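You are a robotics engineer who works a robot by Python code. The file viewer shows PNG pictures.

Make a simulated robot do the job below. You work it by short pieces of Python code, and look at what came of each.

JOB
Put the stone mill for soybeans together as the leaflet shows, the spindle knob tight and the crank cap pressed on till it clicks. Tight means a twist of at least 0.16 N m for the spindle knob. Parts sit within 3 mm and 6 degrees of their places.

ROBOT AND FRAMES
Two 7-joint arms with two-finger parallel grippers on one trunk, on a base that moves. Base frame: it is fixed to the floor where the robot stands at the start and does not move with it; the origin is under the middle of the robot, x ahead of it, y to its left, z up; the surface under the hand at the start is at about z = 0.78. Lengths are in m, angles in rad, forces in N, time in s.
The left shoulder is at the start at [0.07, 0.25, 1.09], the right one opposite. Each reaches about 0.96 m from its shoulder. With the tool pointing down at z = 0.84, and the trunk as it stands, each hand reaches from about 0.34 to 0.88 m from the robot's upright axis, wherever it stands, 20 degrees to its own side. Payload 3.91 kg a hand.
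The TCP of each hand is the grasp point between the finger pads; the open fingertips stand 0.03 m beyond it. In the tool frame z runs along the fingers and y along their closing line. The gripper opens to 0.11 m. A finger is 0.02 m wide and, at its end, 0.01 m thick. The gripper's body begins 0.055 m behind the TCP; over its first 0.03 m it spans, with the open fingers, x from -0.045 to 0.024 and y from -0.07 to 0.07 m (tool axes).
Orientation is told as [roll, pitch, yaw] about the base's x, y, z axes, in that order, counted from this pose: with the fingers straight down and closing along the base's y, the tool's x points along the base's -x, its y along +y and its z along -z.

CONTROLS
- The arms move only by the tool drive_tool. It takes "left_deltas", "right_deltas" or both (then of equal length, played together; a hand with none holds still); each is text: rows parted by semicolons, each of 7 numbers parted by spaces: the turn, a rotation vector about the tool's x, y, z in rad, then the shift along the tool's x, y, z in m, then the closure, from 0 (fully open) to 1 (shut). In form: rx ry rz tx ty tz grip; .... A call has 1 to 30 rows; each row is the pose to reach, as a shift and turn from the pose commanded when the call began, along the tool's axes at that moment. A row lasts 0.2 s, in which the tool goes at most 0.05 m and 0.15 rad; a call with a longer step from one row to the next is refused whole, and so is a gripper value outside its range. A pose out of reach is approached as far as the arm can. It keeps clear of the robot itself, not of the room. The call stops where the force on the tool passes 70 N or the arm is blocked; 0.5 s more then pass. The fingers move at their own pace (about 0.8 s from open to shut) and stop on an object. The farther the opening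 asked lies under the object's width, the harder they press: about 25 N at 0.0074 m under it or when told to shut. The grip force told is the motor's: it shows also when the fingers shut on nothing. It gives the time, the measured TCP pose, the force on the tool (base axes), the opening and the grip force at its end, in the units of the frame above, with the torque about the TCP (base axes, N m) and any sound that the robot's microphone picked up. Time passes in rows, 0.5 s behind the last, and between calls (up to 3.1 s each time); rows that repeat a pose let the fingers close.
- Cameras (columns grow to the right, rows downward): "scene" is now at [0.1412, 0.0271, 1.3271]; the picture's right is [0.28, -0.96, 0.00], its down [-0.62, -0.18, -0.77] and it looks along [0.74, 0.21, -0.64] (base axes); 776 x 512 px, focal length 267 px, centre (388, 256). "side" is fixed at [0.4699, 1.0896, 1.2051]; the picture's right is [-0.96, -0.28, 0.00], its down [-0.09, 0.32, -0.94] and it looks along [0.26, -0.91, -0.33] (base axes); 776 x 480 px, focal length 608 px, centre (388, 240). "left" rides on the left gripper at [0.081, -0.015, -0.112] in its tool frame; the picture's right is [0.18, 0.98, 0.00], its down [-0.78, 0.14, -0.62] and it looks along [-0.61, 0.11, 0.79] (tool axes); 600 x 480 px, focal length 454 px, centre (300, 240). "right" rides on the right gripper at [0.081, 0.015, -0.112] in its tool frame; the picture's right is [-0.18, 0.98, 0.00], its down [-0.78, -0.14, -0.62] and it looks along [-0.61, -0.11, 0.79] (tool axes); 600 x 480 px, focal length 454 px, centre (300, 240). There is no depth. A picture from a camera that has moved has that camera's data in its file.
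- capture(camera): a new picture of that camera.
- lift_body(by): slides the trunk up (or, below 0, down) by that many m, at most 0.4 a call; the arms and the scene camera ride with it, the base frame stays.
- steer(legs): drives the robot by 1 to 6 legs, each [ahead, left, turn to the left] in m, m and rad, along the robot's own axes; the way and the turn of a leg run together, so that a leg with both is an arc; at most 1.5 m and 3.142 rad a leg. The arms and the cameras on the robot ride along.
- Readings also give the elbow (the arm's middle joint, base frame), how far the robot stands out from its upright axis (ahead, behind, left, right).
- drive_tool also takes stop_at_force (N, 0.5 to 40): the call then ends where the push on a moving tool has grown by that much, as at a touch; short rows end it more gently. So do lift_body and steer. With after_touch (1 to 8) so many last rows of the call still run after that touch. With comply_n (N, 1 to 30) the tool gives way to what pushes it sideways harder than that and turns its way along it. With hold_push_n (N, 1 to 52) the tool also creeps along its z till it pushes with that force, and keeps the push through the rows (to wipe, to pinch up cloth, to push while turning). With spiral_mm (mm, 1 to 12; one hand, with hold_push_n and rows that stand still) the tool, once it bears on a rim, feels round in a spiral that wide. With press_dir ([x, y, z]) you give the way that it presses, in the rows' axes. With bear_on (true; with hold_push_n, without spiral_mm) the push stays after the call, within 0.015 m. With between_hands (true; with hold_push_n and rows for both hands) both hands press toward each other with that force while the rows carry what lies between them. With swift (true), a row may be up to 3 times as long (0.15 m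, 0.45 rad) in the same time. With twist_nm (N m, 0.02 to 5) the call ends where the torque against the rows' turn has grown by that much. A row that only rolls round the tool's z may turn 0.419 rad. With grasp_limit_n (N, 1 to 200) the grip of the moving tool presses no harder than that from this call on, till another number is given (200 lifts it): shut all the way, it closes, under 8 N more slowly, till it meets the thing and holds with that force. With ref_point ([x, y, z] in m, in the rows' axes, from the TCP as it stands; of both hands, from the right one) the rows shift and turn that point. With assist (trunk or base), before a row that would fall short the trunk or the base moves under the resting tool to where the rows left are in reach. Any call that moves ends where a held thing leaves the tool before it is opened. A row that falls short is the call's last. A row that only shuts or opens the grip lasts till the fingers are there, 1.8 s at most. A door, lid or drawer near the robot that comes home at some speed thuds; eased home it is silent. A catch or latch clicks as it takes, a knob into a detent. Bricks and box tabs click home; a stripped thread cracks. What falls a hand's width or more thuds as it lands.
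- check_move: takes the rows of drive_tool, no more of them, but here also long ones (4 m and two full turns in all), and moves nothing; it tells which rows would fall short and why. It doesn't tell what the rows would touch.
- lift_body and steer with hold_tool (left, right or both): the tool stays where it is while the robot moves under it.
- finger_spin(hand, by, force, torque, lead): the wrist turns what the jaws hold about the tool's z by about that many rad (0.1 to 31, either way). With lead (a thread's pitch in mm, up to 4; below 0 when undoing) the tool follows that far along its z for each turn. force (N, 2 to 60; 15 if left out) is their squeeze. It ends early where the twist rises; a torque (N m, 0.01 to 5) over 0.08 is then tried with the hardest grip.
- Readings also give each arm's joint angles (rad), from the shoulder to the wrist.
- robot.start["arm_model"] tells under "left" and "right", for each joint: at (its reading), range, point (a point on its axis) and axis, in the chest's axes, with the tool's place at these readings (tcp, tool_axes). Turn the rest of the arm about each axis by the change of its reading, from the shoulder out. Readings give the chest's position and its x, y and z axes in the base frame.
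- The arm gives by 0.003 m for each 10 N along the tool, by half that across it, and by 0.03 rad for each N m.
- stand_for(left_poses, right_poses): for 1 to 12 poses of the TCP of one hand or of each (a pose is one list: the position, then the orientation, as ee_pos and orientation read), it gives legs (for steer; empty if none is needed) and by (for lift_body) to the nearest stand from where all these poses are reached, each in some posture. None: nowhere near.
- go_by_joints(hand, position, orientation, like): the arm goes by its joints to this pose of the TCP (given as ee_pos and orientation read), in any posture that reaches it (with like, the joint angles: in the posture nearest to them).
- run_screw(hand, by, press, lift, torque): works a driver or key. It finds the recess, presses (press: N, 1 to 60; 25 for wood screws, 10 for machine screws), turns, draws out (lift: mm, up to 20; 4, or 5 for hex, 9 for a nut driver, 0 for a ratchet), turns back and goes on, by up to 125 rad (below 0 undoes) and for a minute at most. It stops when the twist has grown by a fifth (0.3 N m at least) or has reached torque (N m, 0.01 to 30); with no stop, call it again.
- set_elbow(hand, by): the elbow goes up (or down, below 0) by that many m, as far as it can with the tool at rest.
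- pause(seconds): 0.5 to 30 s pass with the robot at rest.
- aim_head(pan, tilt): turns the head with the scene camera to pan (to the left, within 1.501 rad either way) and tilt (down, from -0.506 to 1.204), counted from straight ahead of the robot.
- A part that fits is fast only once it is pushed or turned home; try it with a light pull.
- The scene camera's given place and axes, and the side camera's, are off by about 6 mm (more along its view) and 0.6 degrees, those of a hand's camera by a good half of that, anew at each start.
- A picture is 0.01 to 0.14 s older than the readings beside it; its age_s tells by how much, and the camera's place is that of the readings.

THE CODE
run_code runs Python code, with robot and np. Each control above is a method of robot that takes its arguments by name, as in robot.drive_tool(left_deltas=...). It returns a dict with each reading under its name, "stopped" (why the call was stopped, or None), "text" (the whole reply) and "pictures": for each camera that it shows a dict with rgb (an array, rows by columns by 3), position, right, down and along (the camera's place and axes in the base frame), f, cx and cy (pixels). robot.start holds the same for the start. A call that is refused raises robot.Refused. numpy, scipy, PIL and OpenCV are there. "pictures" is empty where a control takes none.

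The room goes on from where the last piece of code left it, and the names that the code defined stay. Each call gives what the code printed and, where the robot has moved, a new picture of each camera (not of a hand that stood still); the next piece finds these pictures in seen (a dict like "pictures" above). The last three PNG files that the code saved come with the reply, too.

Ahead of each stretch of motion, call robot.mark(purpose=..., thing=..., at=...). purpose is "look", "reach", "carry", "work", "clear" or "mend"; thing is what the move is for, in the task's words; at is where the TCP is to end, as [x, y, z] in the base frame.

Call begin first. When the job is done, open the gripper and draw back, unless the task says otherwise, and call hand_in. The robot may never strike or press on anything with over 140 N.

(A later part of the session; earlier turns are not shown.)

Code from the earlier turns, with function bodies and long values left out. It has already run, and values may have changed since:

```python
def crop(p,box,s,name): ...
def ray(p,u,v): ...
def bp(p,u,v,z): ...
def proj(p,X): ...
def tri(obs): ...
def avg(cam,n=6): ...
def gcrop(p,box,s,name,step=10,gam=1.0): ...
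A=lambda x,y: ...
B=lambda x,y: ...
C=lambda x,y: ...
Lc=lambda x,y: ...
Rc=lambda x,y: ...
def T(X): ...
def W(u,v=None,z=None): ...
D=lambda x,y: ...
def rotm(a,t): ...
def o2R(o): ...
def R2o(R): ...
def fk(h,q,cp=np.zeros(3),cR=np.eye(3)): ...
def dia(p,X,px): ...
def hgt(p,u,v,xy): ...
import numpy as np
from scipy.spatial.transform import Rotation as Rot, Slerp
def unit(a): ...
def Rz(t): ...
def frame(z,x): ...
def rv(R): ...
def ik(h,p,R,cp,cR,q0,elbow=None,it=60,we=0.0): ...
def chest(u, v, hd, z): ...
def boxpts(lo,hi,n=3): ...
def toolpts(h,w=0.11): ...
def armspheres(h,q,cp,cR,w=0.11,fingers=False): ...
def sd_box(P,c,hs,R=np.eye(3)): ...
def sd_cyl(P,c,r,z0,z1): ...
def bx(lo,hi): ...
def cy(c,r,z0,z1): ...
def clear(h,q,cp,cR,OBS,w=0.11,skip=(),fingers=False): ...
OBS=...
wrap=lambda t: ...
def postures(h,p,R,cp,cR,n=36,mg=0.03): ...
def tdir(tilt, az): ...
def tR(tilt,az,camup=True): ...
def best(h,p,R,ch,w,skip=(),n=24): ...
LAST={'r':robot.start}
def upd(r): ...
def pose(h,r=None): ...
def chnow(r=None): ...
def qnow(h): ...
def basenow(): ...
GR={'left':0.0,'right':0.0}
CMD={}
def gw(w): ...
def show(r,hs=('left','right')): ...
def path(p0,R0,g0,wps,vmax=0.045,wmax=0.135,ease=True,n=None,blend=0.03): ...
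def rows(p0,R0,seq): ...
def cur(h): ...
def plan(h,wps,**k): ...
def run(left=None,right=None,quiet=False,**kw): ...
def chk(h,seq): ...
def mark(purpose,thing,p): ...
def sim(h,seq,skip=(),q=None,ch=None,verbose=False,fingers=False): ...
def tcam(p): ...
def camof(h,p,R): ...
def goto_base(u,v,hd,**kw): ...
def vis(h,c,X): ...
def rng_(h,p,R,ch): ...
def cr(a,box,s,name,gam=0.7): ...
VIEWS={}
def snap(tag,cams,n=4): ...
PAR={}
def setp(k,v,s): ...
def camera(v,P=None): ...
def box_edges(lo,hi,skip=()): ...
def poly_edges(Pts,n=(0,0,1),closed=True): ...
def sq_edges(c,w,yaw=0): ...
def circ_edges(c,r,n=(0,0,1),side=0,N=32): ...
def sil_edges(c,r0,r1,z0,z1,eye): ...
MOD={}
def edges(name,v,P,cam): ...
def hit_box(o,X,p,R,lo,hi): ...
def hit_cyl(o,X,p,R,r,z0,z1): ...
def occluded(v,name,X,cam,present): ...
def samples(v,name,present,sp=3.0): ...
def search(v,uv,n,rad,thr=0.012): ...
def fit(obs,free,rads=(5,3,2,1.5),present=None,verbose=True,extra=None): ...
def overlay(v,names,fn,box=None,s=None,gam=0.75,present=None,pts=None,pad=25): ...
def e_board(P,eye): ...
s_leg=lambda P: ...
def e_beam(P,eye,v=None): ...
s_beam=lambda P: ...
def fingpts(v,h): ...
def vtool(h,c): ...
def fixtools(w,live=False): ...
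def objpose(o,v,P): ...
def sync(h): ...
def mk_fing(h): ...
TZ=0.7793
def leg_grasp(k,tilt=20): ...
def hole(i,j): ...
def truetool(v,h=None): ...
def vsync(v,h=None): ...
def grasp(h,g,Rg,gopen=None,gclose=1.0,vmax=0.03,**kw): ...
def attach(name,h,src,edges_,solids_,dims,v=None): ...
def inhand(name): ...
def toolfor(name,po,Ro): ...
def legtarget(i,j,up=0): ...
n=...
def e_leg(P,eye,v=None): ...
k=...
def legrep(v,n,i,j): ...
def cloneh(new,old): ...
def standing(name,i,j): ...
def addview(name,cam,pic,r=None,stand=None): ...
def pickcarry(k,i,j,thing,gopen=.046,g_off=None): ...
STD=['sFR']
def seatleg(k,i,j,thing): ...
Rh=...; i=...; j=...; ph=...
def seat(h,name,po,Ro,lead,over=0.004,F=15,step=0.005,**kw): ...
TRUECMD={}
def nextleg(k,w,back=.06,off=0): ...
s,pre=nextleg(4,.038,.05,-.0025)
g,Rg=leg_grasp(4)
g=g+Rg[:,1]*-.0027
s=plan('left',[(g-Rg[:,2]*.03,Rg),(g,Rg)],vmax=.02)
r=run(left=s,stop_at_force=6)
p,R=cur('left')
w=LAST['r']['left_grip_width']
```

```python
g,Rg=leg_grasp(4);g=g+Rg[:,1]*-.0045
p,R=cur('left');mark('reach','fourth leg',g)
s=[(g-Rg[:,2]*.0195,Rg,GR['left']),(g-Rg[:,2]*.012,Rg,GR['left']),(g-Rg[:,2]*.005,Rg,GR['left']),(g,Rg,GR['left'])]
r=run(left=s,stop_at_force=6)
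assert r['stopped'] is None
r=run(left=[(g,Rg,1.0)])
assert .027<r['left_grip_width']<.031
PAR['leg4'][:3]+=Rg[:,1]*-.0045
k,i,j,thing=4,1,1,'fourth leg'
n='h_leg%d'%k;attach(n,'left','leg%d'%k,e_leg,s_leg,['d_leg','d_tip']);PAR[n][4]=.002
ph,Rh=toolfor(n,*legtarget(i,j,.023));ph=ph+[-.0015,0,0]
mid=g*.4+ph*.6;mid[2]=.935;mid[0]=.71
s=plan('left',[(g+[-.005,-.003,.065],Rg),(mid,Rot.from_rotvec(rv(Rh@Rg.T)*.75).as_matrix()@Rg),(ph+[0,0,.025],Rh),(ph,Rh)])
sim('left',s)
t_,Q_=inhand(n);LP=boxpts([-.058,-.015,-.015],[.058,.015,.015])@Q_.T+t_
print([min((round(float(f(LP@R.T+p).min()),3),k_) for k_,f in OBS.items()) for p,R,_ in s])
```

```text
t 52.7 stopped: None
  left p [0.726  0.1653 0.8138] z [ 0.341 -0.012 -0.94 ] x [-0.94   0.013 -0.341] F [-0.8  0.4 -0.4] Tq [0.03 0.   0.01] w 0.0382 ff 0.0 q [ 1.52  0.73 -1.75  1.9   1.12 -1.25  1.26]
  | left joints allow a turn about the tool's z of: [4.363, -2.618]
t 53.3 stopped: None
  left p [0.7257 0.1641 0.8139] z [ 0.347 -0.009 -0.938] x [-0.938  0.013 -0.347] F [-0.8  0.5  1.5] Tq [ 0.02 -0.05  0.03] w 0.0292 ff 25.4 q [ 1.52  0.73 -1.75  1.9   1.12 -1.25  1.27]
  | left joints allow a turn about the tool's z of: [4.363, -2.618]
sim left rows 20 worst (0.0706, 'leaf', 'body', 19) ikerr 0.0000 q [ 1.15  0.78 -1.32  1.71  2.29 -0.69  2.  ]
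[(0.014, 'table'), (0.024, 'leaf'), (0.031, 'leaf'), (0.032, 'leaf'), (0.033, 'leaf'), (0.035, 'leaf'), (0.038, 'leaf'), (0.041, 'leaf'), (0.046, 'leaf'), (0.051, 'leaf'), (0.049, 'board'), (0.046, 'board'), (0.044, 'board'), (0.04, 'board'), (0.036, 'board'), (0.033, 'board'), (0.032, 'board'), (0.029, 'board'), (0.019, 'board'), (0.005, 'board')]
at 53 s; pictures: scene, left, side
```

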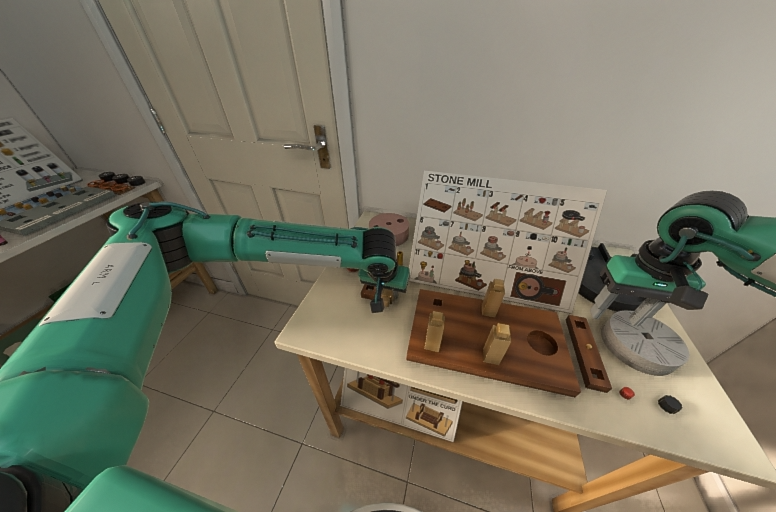

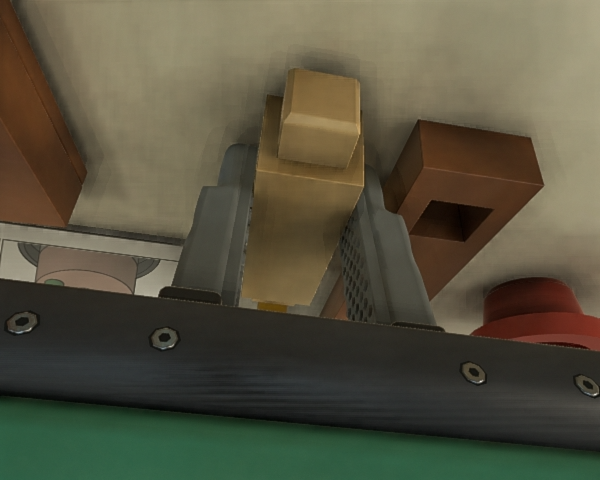

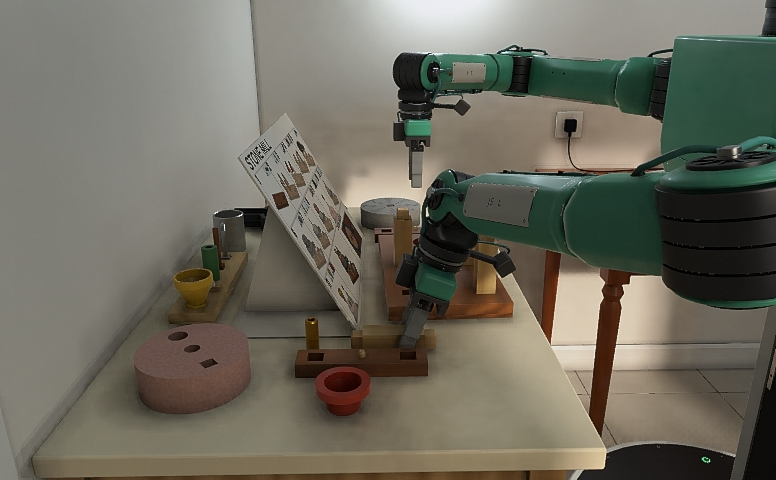

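```python
mark('carry',thing,ph);r=run(left=s)
t='b4';snap(t,['left','scene','side'])
fit({t+'_left':['board','beamR',n]+STD},['view_'+t+'_left',n],rads=(6,3,1.5,1.2),verbose=2);vsync(t+'_left');legrep(t+'_left',n,i,j)
overlay(t+'_left',['board','beamR',n]+STD,'a.png',box=(0,0,600,350))
```

```text
t 57.7 stopped: None
  left p [0.7199 0.0549 0.897 ] z [ 0.045 -0.939 -0.34 ] x [ 0.014 -0.34   0.94 ] F [-0.4  0.2  0.2] Tq [ 0.   -0.02 -0.03] w 0.0291 ff 24.5 q [ 1.15  0.78 -1.32  1.73  2.28 -0.69  2.01]
  | left joints allow a turn about the tool's z of: [5.236, -1.396]
view_b4_left [ 0.0008 -0.     -0.0001  0.0008 -0.0017 -0.0021] +- [0.2 0.2 0.2 0.8 0.8 0.7]
h_leg4 [-0.0148 -0.0011  0.0244  0.0019  0.0117  0.01  ] +- [0.2 0.1 0.2 4.4 1.6 1.8]
{'b4_left': (634, 0.17)}
vsync left [0.6099 0.0064 0.6521] [-0.0049 -0.002   0.0018]
leg [0.7202 0.0354 0.8723] tip-hole [-1.249  -0.7624  6.7925] rot [-0.8581  0.4338 -0.0064]
a.png b4_left box (0, 0, 600, 350) scale 2.167
at 58 s; pictures: scene, left, side, a.png
```

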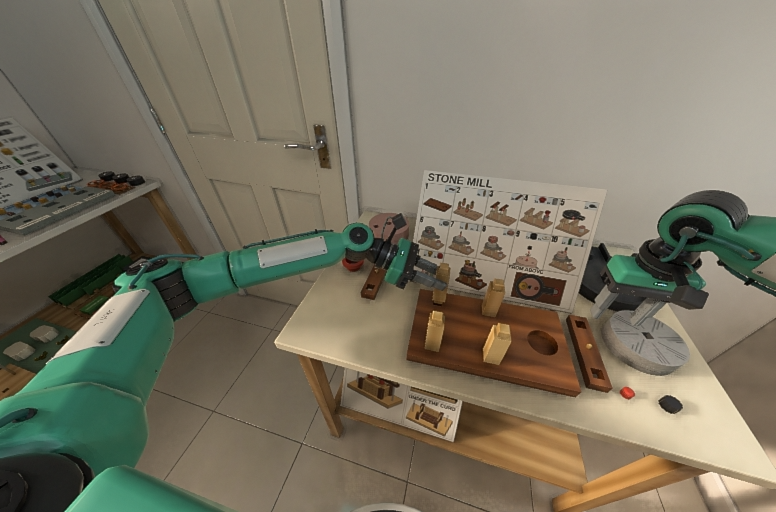

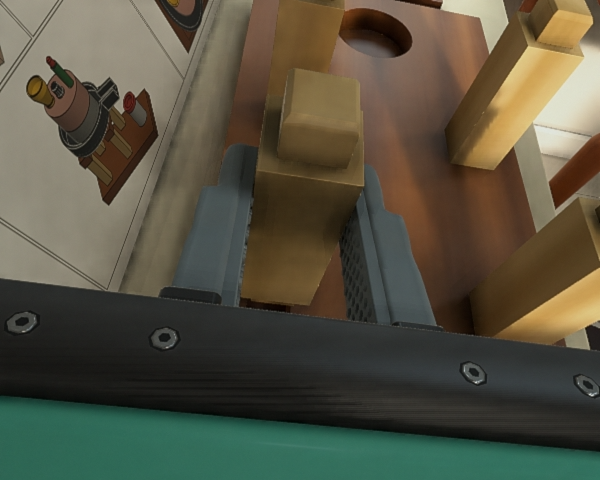

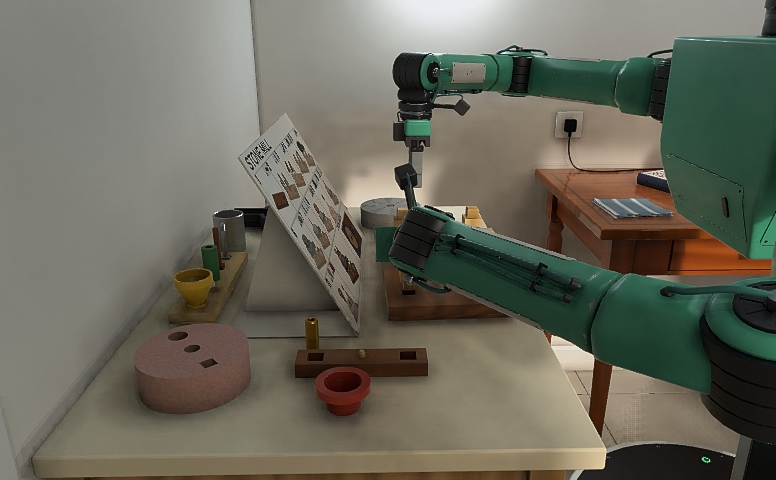

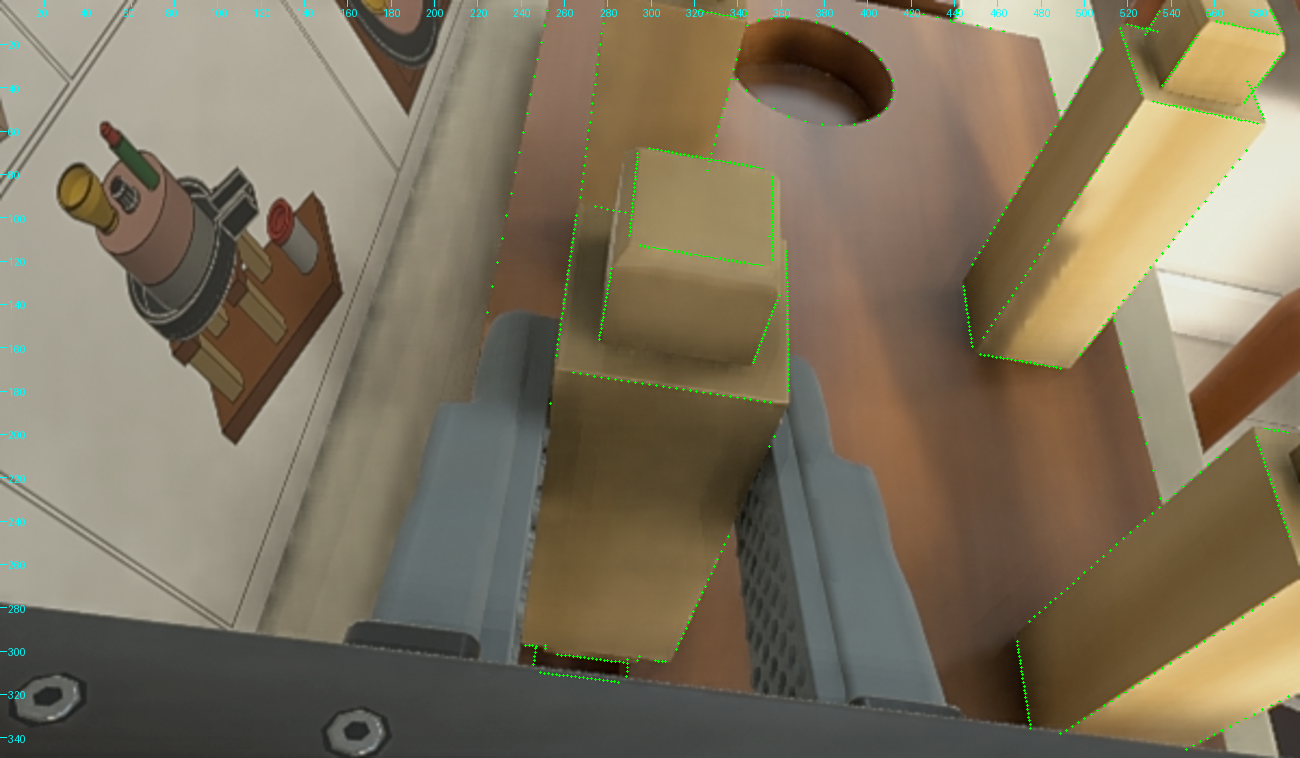

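```python
seatleg(4,1,1,'fourth leg')
```

```text
t 60.3 stopped: stopped in row 8 (left hand): the force on the tool changed by as much as was asked; the commanded pose now lies on the row's line, as far along as the tool got
  left p [0.7196 0.0545 0.8734] z [ 0.048 -0.937 -0.346] x [ 0.    -0.346  0.938] F [-0.   0.9  2.9] Tq [0.08 0.02 0.  ] w 0.0291 ff 24.7 q [ 1.11  0.77 -1.31  1.71  2.27 -0.68  1.97]
  | left joints allow a turn about the tool's z of: [5.236, -1.396]
  | stopped in row 8 (left hand): the force on the tool changed by as much as was asked; the commanded pose now lies on the row's line, as far along as the tool got
  off seat mm [0.7605 0.4244 1.1546] deg [-0.3053 -0.1592 -0.1157]
view_d4_left [ 0.0003  0.0005  0.0003  0.0009 -0.0018 -0.0018] +- [0.3 0.4 0.3 1.2 1.2 1. ]
h_leg4c [-0.015  -0.001   0.0247  0.0056  0.0097  0.0101] +- [0.1 0.1 0.2 4.6 2.6 2. ]
{'d4_left': (446, 0.16)}
vsync left [-0.838  -0.1043 -0.4585] [-0.0007 -0.0026  0.0019]
leg [0.721  0.0353 0.85  ] tip-hole [  0.232   -0.2498 -15.5851] rot [-0.2309 -0.2956 -0.2168]
at 60 s; pictures: scene, left, side
```

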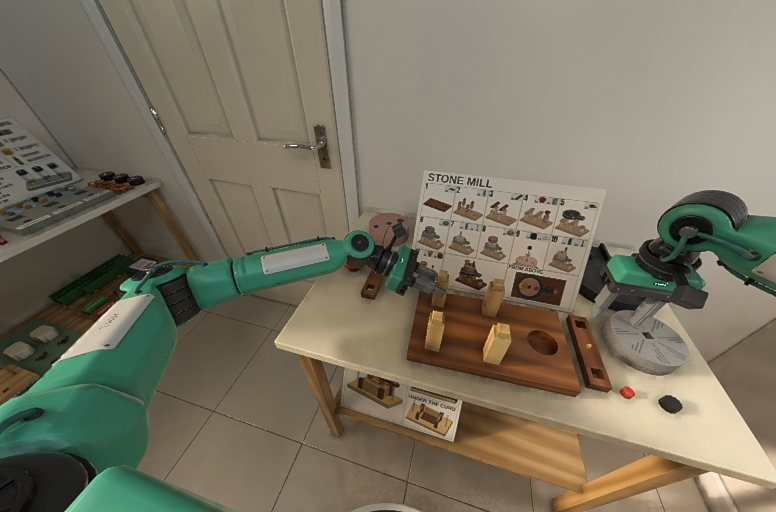

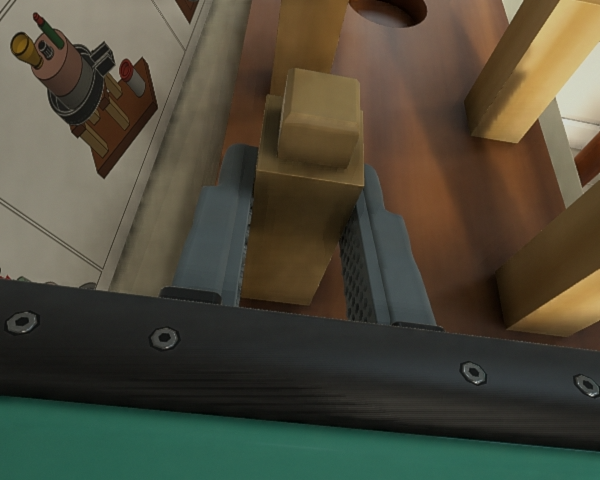

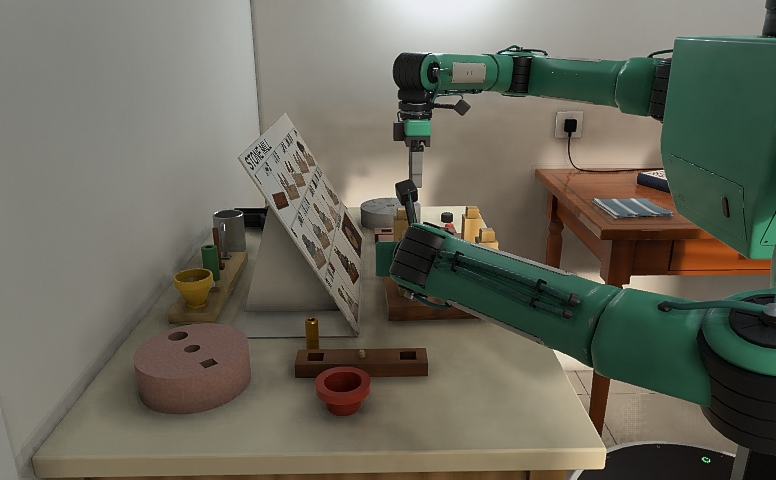

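```python
standing('sFL',1,1);STD.append('sFL')
OBS['strainer']=cy((.808,.295),.033,.78,.813)
snap('e0',['right'],4)
fit({'e0_right':['board','beamR']},['view_e0_right'],rads=(4,2,1.5),verbose=2);vsync('e0_right')
def beam_grasp(k):
    b=PAR[k];R=tR(0,np.degrees(b[3]),False);return np.r_[b[:2],TZ+.0325]-Rz(b[3])[:,0]*.012,R
p,R=cur('left');gL,RgL=beam_grasp('beamL');pre=gL+[0,0,.06]
sl=[(p,R,gw(.052))]+path(p,R,gw(.052),[(p+[0,.045,.025],R),((p+pre)/2+[-.015,0.04,.05],Rot.from_rotvec(rv(RgL@R.T)*.45).as_matrix()@R),(pre,RgL,gw(.052))])
gR,RgR=beam_grasp('beamR')
sr=plan('right',[(gR+[0,0,.05],RgR,gw(.052)),(gR,RgR)],vmax=.02)
sr+=[(gR,RgR,1.0)]*4
sr=[sr[0]]*0+sr
sim('left',sl,fingers=True);sim('right',sr,fingers=True);print(len(sl),len(sr))
mark('reach','beams',pre)
r=run(left=sl,right=sr)
snap('e1',['left','right'],4)
attach('h_beamR','right','beamR',e_beam,s_beam,['d_beam'])
fit({'e1_left':['board','beamL']},['view_e1_left','beamL'],rads=(5,3,1.5),verbose=2);vsync('e1_left')
overlay('e1_left',['board','beamL'],'a.png',box=(0,0,600,340));overlay('e1_right',['board','h_beamR'],'b.png',box=(0,0,600,350))
```

```text
view_e0_right [ 0.0008 -0.0002  0.0012 -0.0004  0.0013 -0.0011] +- [0.4 0.4 0.4 1.6 1.6 1.2]
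{'e0_right': (158, 0.15)}
vsync right [-0.9519  0.014  -0.006 ] [ 0.0016  0.0003 -0.0002]
sim left rows 19 worst (0.0087, 'sFL', 'fing', 0) ikerr 0.0001 q [ 1.51  0.67 -1.53  1.51  1.52 -1.56  0.84]
sim right rows 12 worst (0.001, 'board', 'fing', 5) ikerr 0.0001 q [ 1.44  0.94 -1.62  1.83 -1.69  1.44 -2.28]
19 12
t 64.6 stopped: None
  left p [0.7788 0.2169 0.8729] z [-0.003  0.003 -1.   ] x [-1.    -0.006  0.003] F [ 1.1  0.2 -0.1] Tq [ 0.02 -0.04 -0.02] w 0.0524 ff 0.2 q [ 1.5   0.68 -1.53  1.52  1.52 -1.57  0.86]
  right p [ 0.6809 -0.2926  0.8134] z [ 0.003  0.003 -1.   ] x [-1.    -0.028 -0.003] F [-1.9  0.3  5.1] Tq [-0.02  0.06 -0.02] w 0.037 ff 25.1 q [ 1.44  0.95 -1.61  1.84 -1.69  1.44 -2.27]
  | left joints allow a turn about the tool's z of: [3.84, -2.094]
  | right joints allow a turn about the tool's z of: [5.236, -0.698]
view_e1_left [-0.     -0.      0.      0.0001  0.      0.    ] +- [0.9 0.9 0.9 1.8 2.  2. ]
beamL [0.7895 0.216  0.8004 0.0019] +- [0.9 1.  1.  2.3]
{'e1_left': (162, 0.14)}
vsync left [-1.4445  0.3436  1.8654] [ 0.0032  0.0046 -0.0009]
a.png e1_left box (0, 0, 600, 340) scale 2.167
b.png e1_right box (0, 0, 600, 350) scale 2.167
at 65 s; pictures: scene, right, left, side, a.png, b.png
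```

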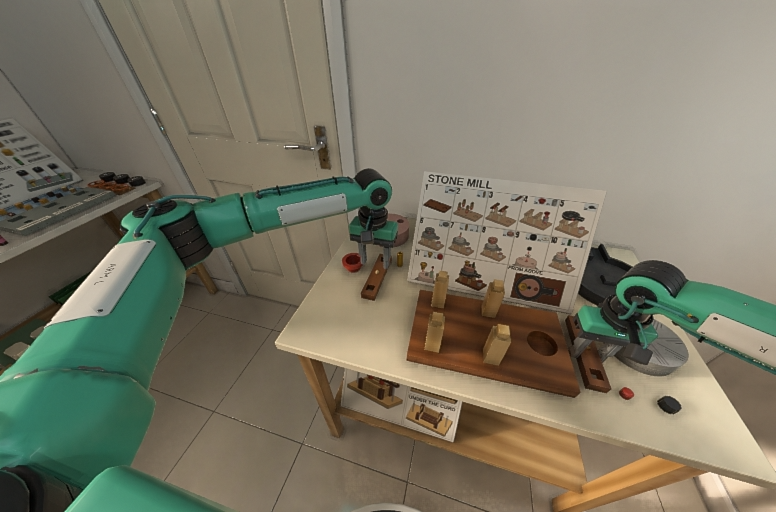

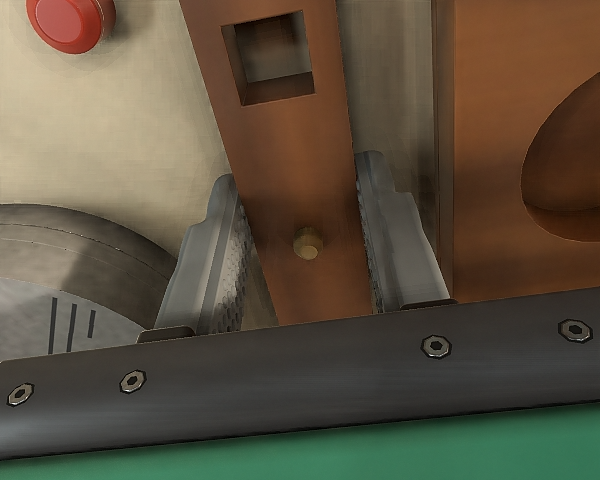

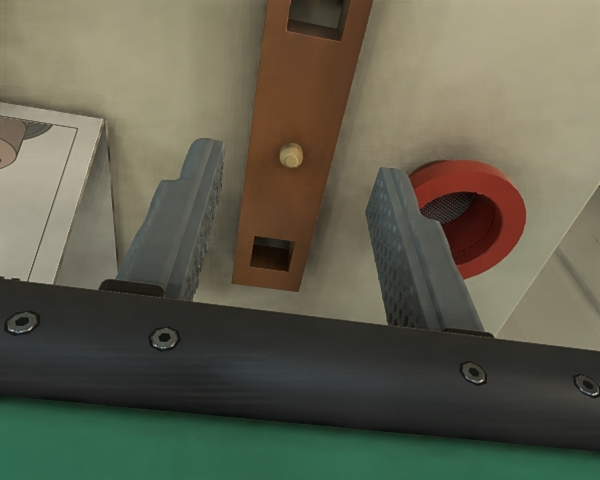

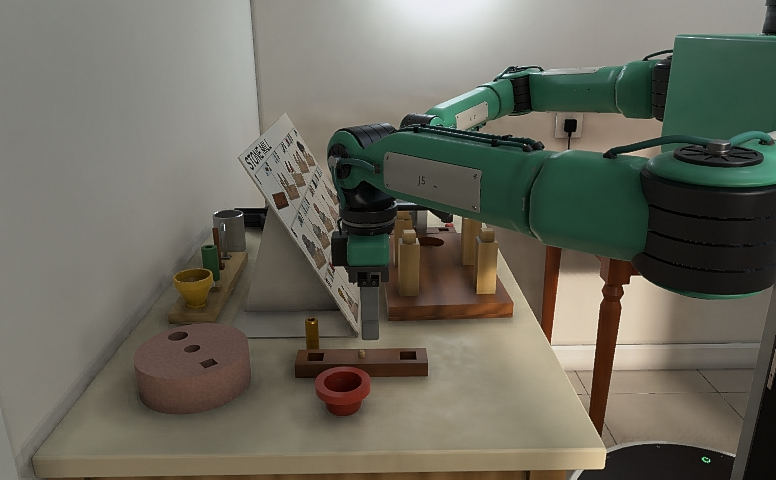

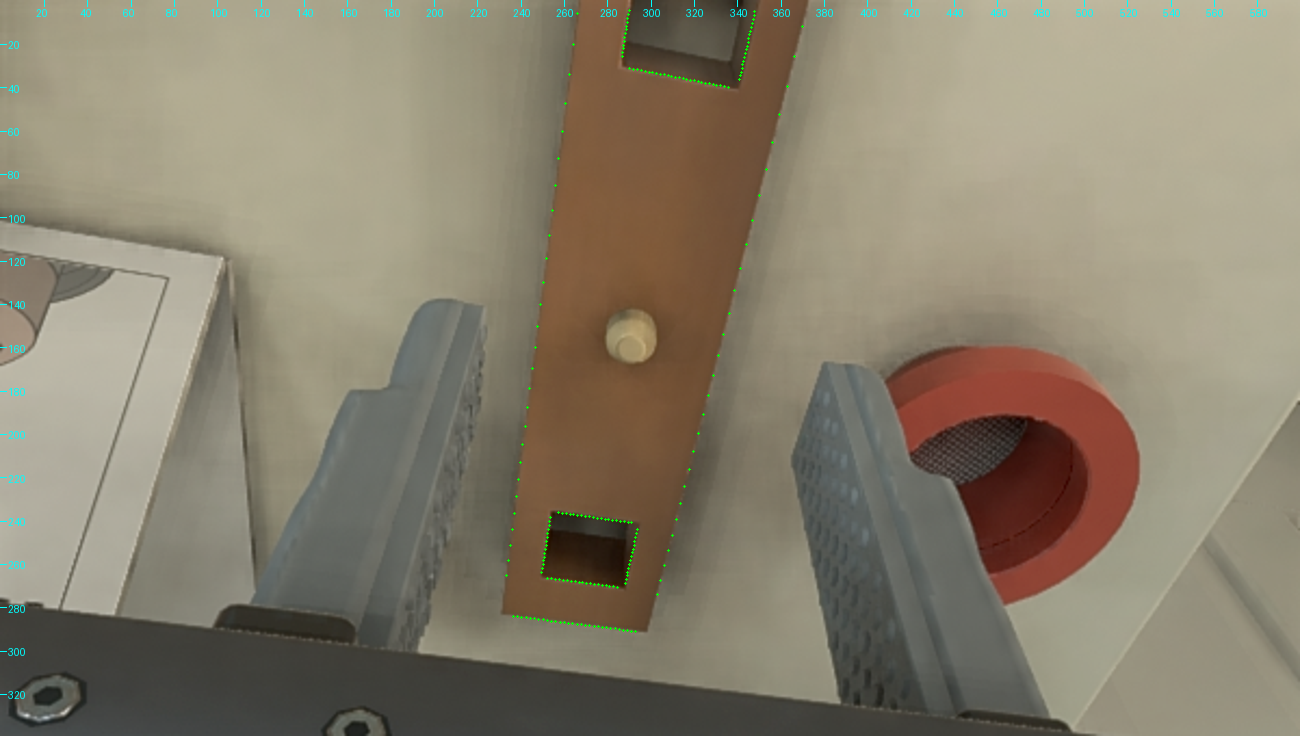

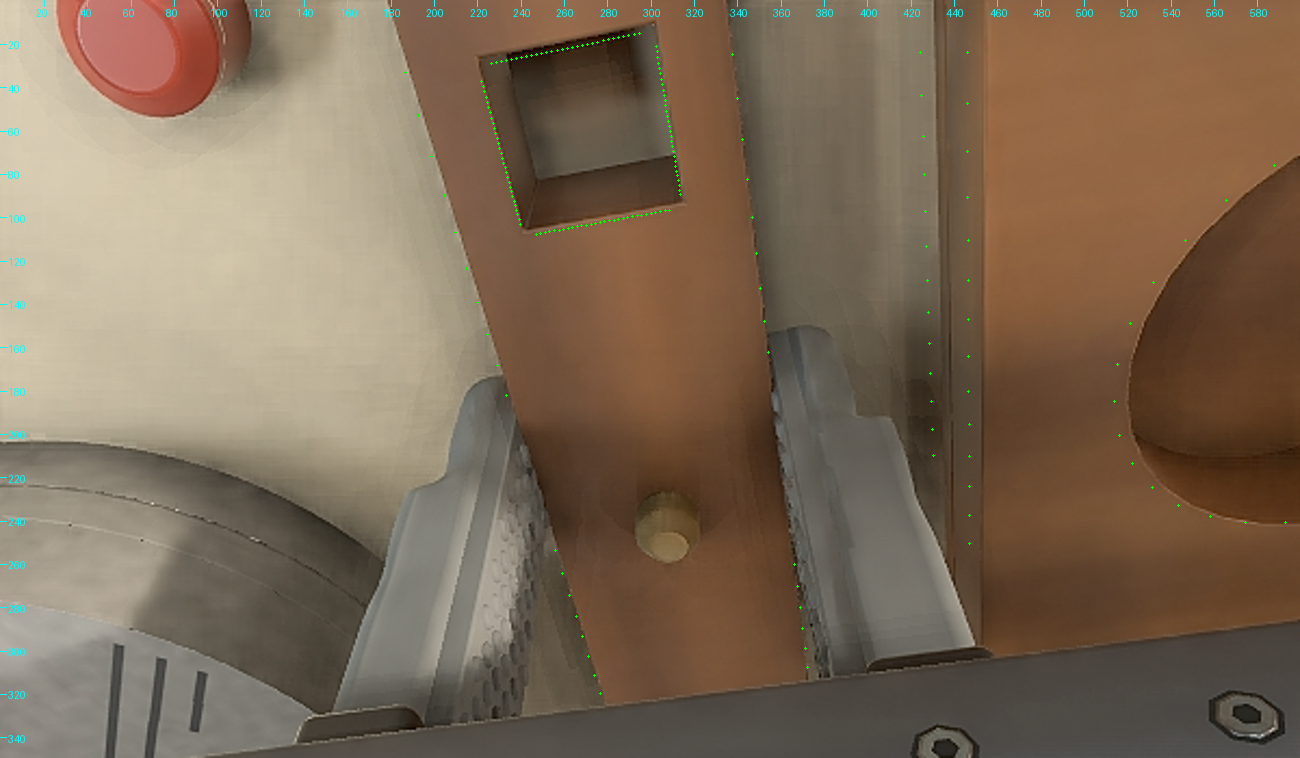

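```python
fit({'e1_right':['board','h_beamR']},['view_e1_right','h_beamR'],rads=(8,4,2,1.5),verbose=2)
def beamtarget(j,up=0):
    b=PAR['board'];return b[:3]+Rz(b[3])@[0,j*.06,0]+[0,0,.105+up],Rz(b[3])
ph,Rh=toolfor('h_beamR',*beamtarget(-1,.023))
p,R=cur('right')
sr=plan('right',[(p+[0,0,.06],R),(np.r_[ph[0],-.2,ph[2]+.015],Rh),(ph+[0,0,.015],Rh),(ph,Rh)])
gL,RgL=beam_grasp('beamL');gL[2]+=.001
sl=plan('left',[(gL,RgL)],vmax=.02);sl+=[sl[-1]]*2+[(gL,RgL,1.0)]*3
print(len(sl),len(sr));sim('right',sr,fingers=True);sim('left',sl,fingers=True)
mark('carry','right beam',ph)
r=run(left=sl,right=sr)
attach('h_beamL','left','beamL',e_beam,s_beam,['d_beam'])
snap('f1',['right','scene','side','left'],4)
fit({'f1_right':['board','h_beamR']+STD},['view_f1_right','h_beamR'],rads=(6,3,1.5),verbose=2);vsync('f1_right')
def beamrep(v,n,j):
    po,Ro=objpose(MOD[n],v,PAR);pt,Rt=beamtarget(j);print('beam off mm',(po-pt)*1000,'rot',np.degrees(rv(Ro@Rt.T)))
beamrep('f1_right','h_beamR',-1)
overlay('f1_right',['board','h_beamR']+STD,'a.png',box=(0,0,600,350));overlay('f1_scene',['board','h_beamR']+STD,'b.png')
```

```text
view_e1_right [-0.0015  0.0002  0.0005 -0.0001 -0.0009 -0.0007] +- [0.4 0.3 0.7 1.9 1.8 1.8]
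h_beamR [-0.0109  0.0003  0.0139  0.007   0.0098 -0.0009] +- [ 0.1  0.1  0.5 14.1  9.7  2.3]
{'e1_right': (182, 0.17)}
11 10
sim right rows 10 worst (0.0149, 'table', 'fing', 0) ikerr 0.0001 q [ 1.63  0.53 -1.52  1.85 -1.51  1.64 -1.87]
sim left rows 11 worst (0.0028, 'table', 'fing', 5) ikerr 0.0001 q [ 1.42  0.67 -1.57  1.49  1.46 -1.47  0.84]
t 67.3 stopped: None
  left p [0.7781 0.2181 0.8121] z [-0.001  0.003 -1.   ] x [-1.    -0.004  0.001] F [0.3 0.4 0.7] Tq [ 0.03 -0.11  0.01] w 0.0372 ff 25.1 q [ 1.44  0.67 -1.58  1.5   1.47 -1.48  0.85]
  right p [ 0.657  -0.0852  0.9497] z [ 0.009 -0.006 -1.   ] x [-0.999 -0.048 -0.009] F [-0.4  0.2 -0.2] Tq [-0.03 -0.    0.  ] w 0.037 ff 24.8 q [ 1.65  0.53 -1.52  1.86 -1.5   1.64 -1.86]
  | left joints allow a turn about the tool's z of: [3.84, -2.094]
  | right joints allow a turn about the tool's z of: [4.887, -1.047]
view_f1_right [-0.0002 -0.0004  0.0018 -0.0005  0.0009 -0.0014] +- [0.4 0.4 0.2 1.3 1.3 0.7]
h_beamR [-0.0109  0.0004  0.0136  0.0103 -0.0001  0.0006] +- [ 0.1  0.1  0.5 14.3  9.6  2.2]
{'f1_right': (380, 0.18)}
vsync right [0.7229 0.3333 0.8838] [-0.0006  0.0038 -0.0004]
beam off mm [ 0.6738  0.4477 24.1706] rot [ 0.1813 -0.3412  0.0682]
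a.png f1_right box (0, 0, 600, 350) scale 2.167
b.png f1_scene box (381, 244, 604, 420) scale 5.682
at 67 s; pictures: scene, right, left, side, a.png, b.png
```

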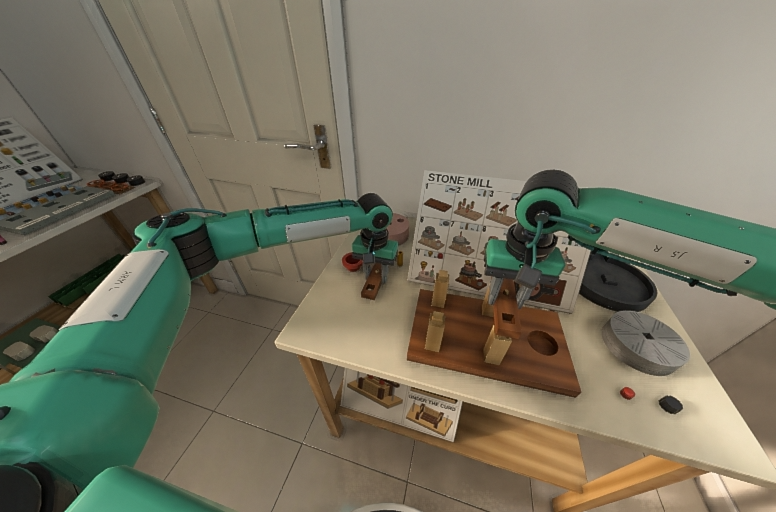

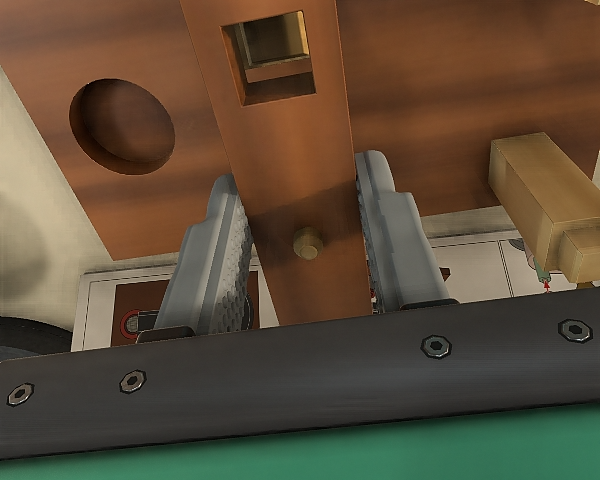

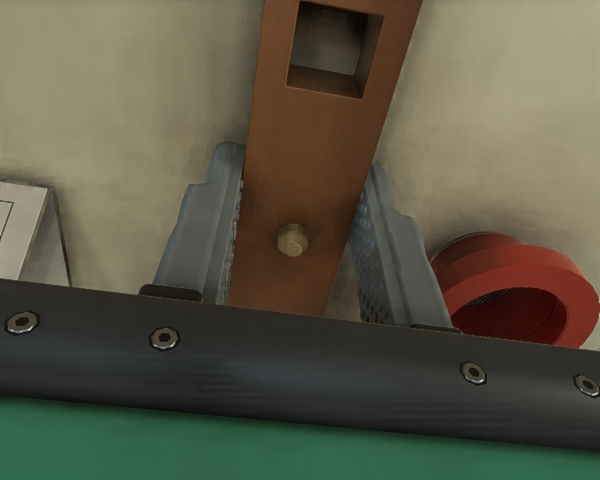

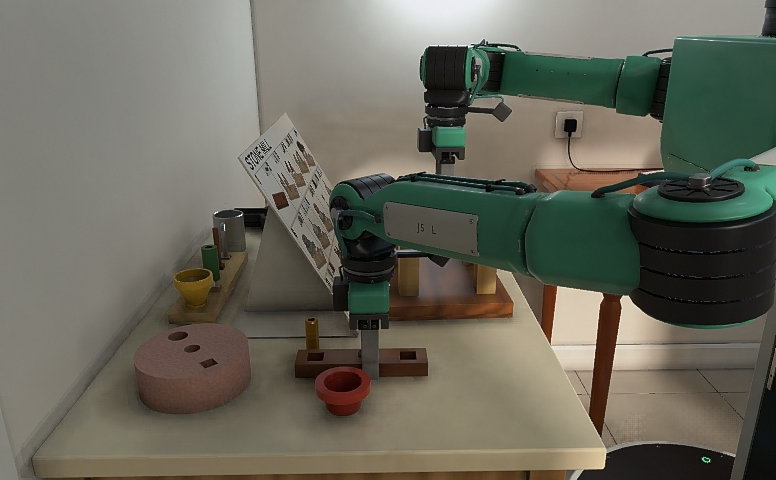

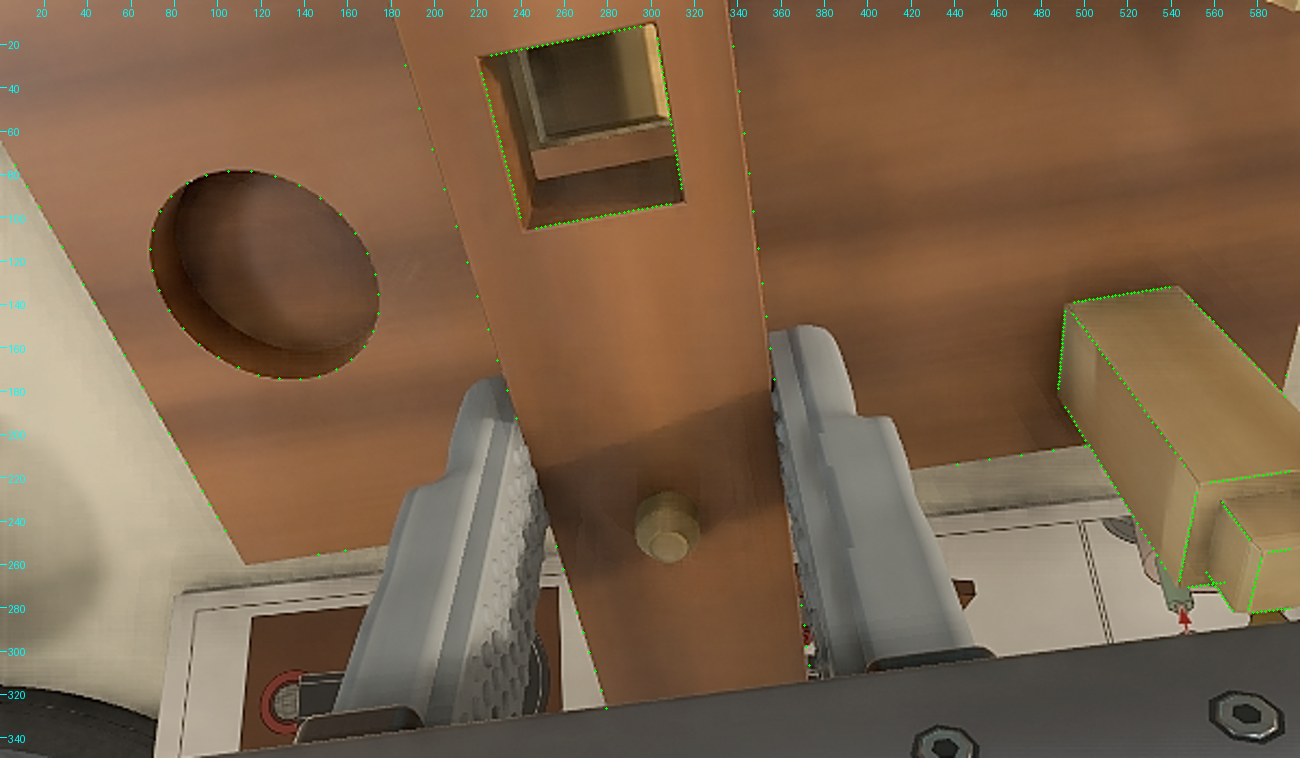

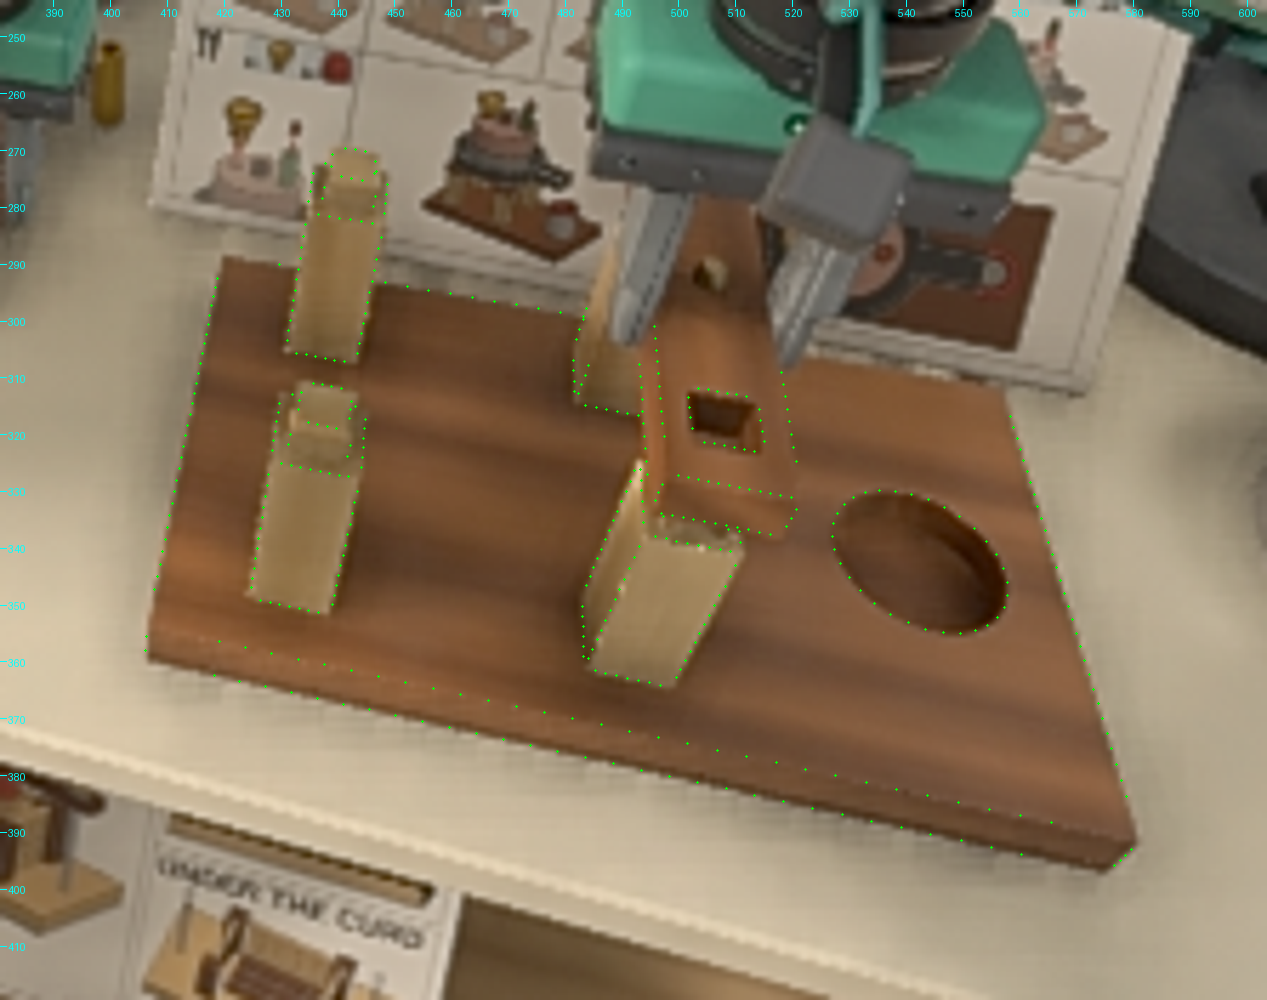

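```python
PAR['h_beamR'][3:5]*=0.5
pt,Rt=beamtarget(-1);mark('work','right beam',toolfor('h_beamR',pt,Rt)[0])
r=seat('right','h_beamR',pt,Rt,.019,over=.007,step=.004)
snap('f2',['right'],4);cloneh('h_beamRc','h_beamR')
fit({'f2_right':['board','h_beamRc']+STD},['view_f2_right','h_beamRc'],rads=(6,3,1.5),verbose=2);vsync('f2_right');beamrep('f2_right','h_beamRc',-1)
```

```text
t 69.6 stopped: stopped in row 8 (right hand): the force on the tool changed by as much as was asked; the commanded pose now lies on the row's line, as far along as the tool got
  right p [ 0.6564 -0.0866  0.927 ] z [ 0.009 -0.006 -1.   ] x [-0.999 -0.048 -0.009] F [ 0.1  0.4 -0.4] Tq [ 0.   -0.03  0.02] w 0.037 ff 25.0 q [ 1.61  0.53 -1.53  1.87 -1.53  1.62 -1.86]
  | right joints allow a turn about the tool's z of: [4.887, -1.047]
  | stopped in row 8 (right hand): the force on the tool changed by as much as was asked; the commanded pose now lies on the row's line, as far along as the tool got
  off seat mm [-0.3528 -0.1624  2.2996] deg [-0.0249 -0.3498 -0.1238]
view_f2_right [ 0.0008  0.      0.001  -0.0002  0.0016 -0.0023] +- [0.4 0.4 0.2 1.4 1.3 0.7]
h_beamRc [-0.0109  0.0002  0.0141  0.0086  0.019  -0.0021] +- [ 0.1  0.1  0.4 15.8  8.7  1.8]
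{'f2_right': (327, 0.2)}
vsync right [-0.1156  0.6726 -0.7219] [-0.0009 -0.0002  0.0029]
beam off mm [-0.3631  0.2889  1.1049] rot [ 0.0748  0.7353 -0.1148]
at 70 s; pictures: scene, right, side
```

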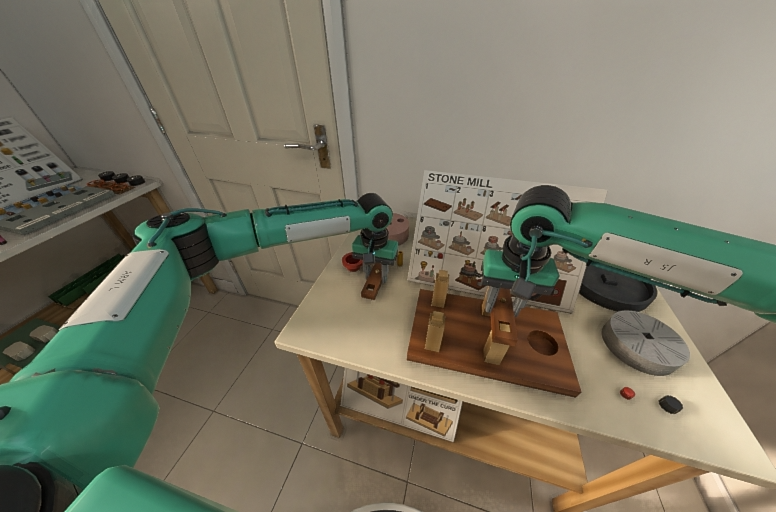

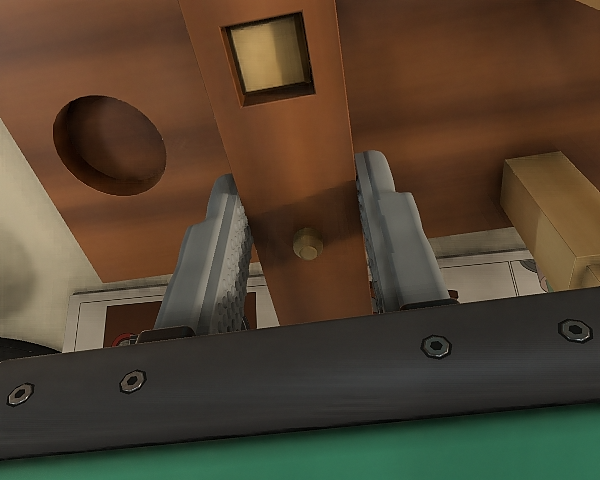

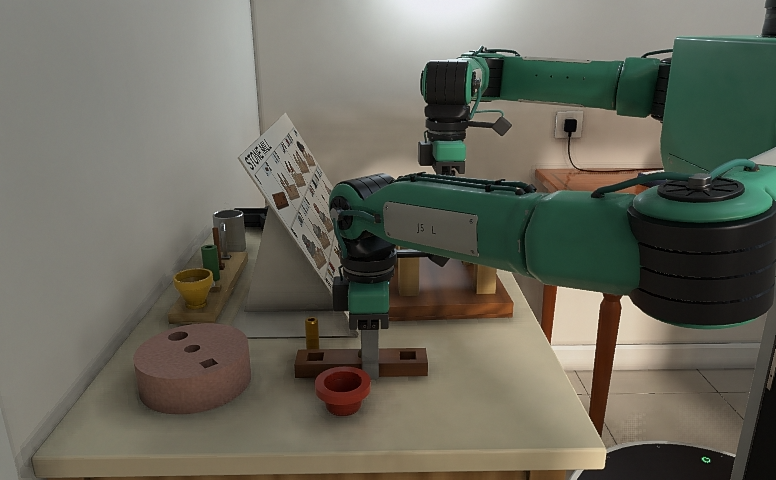

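```python
gcrop(VIEWS['s0_scene']['rgb'],(240,325,560,440),4.2,'a.png',10,.6)
gcrop(VIEWS['s1_scene']['rgb'],(290,350,680,512),3.5,'b.png',10,.6)
gcrop(VIEWS['a3_side']['rgb'],(140,100,400,350),4.5,'c.png',10,.7)
for nm,v,pp in (('base','b3_left',[(437,311),(487,299),(540,309),(597,342)]),('base0','s0_scene',[(385,503)])):
    for z in(.28,.3,.32): print(nm,z,[np.round(np.linalg.norm(bp(camera(v),u_,v_,z)[:2]-VIEWS[v]['ch'][0][:2]+[0.004,0]),3) for u_,v_ in pp])
print(LAST['r']['stands out'])
```

```text
base 0.28 [np.float64(0.276), np.float64(0.279), np.float64(0.28), np.float64(0.28)]
base 0.3 [np.float64(0.273), np.float64(0.27), np.float64(0.266), np.float64(0.262)]
base 0.32 [np.float64(0.271), np.float64(0.263), np.float64(0.253), np.float64(0.244)]
base0 0.28 [np.float64(0.284)]
base0 0.3 [np.float64(0.282)]
base0 0.32 [np.float64(0.279)]
[0.714, 0.29, 0.555, 0.502]
at 70 s; pictures: a.png, b.png, c.png
```

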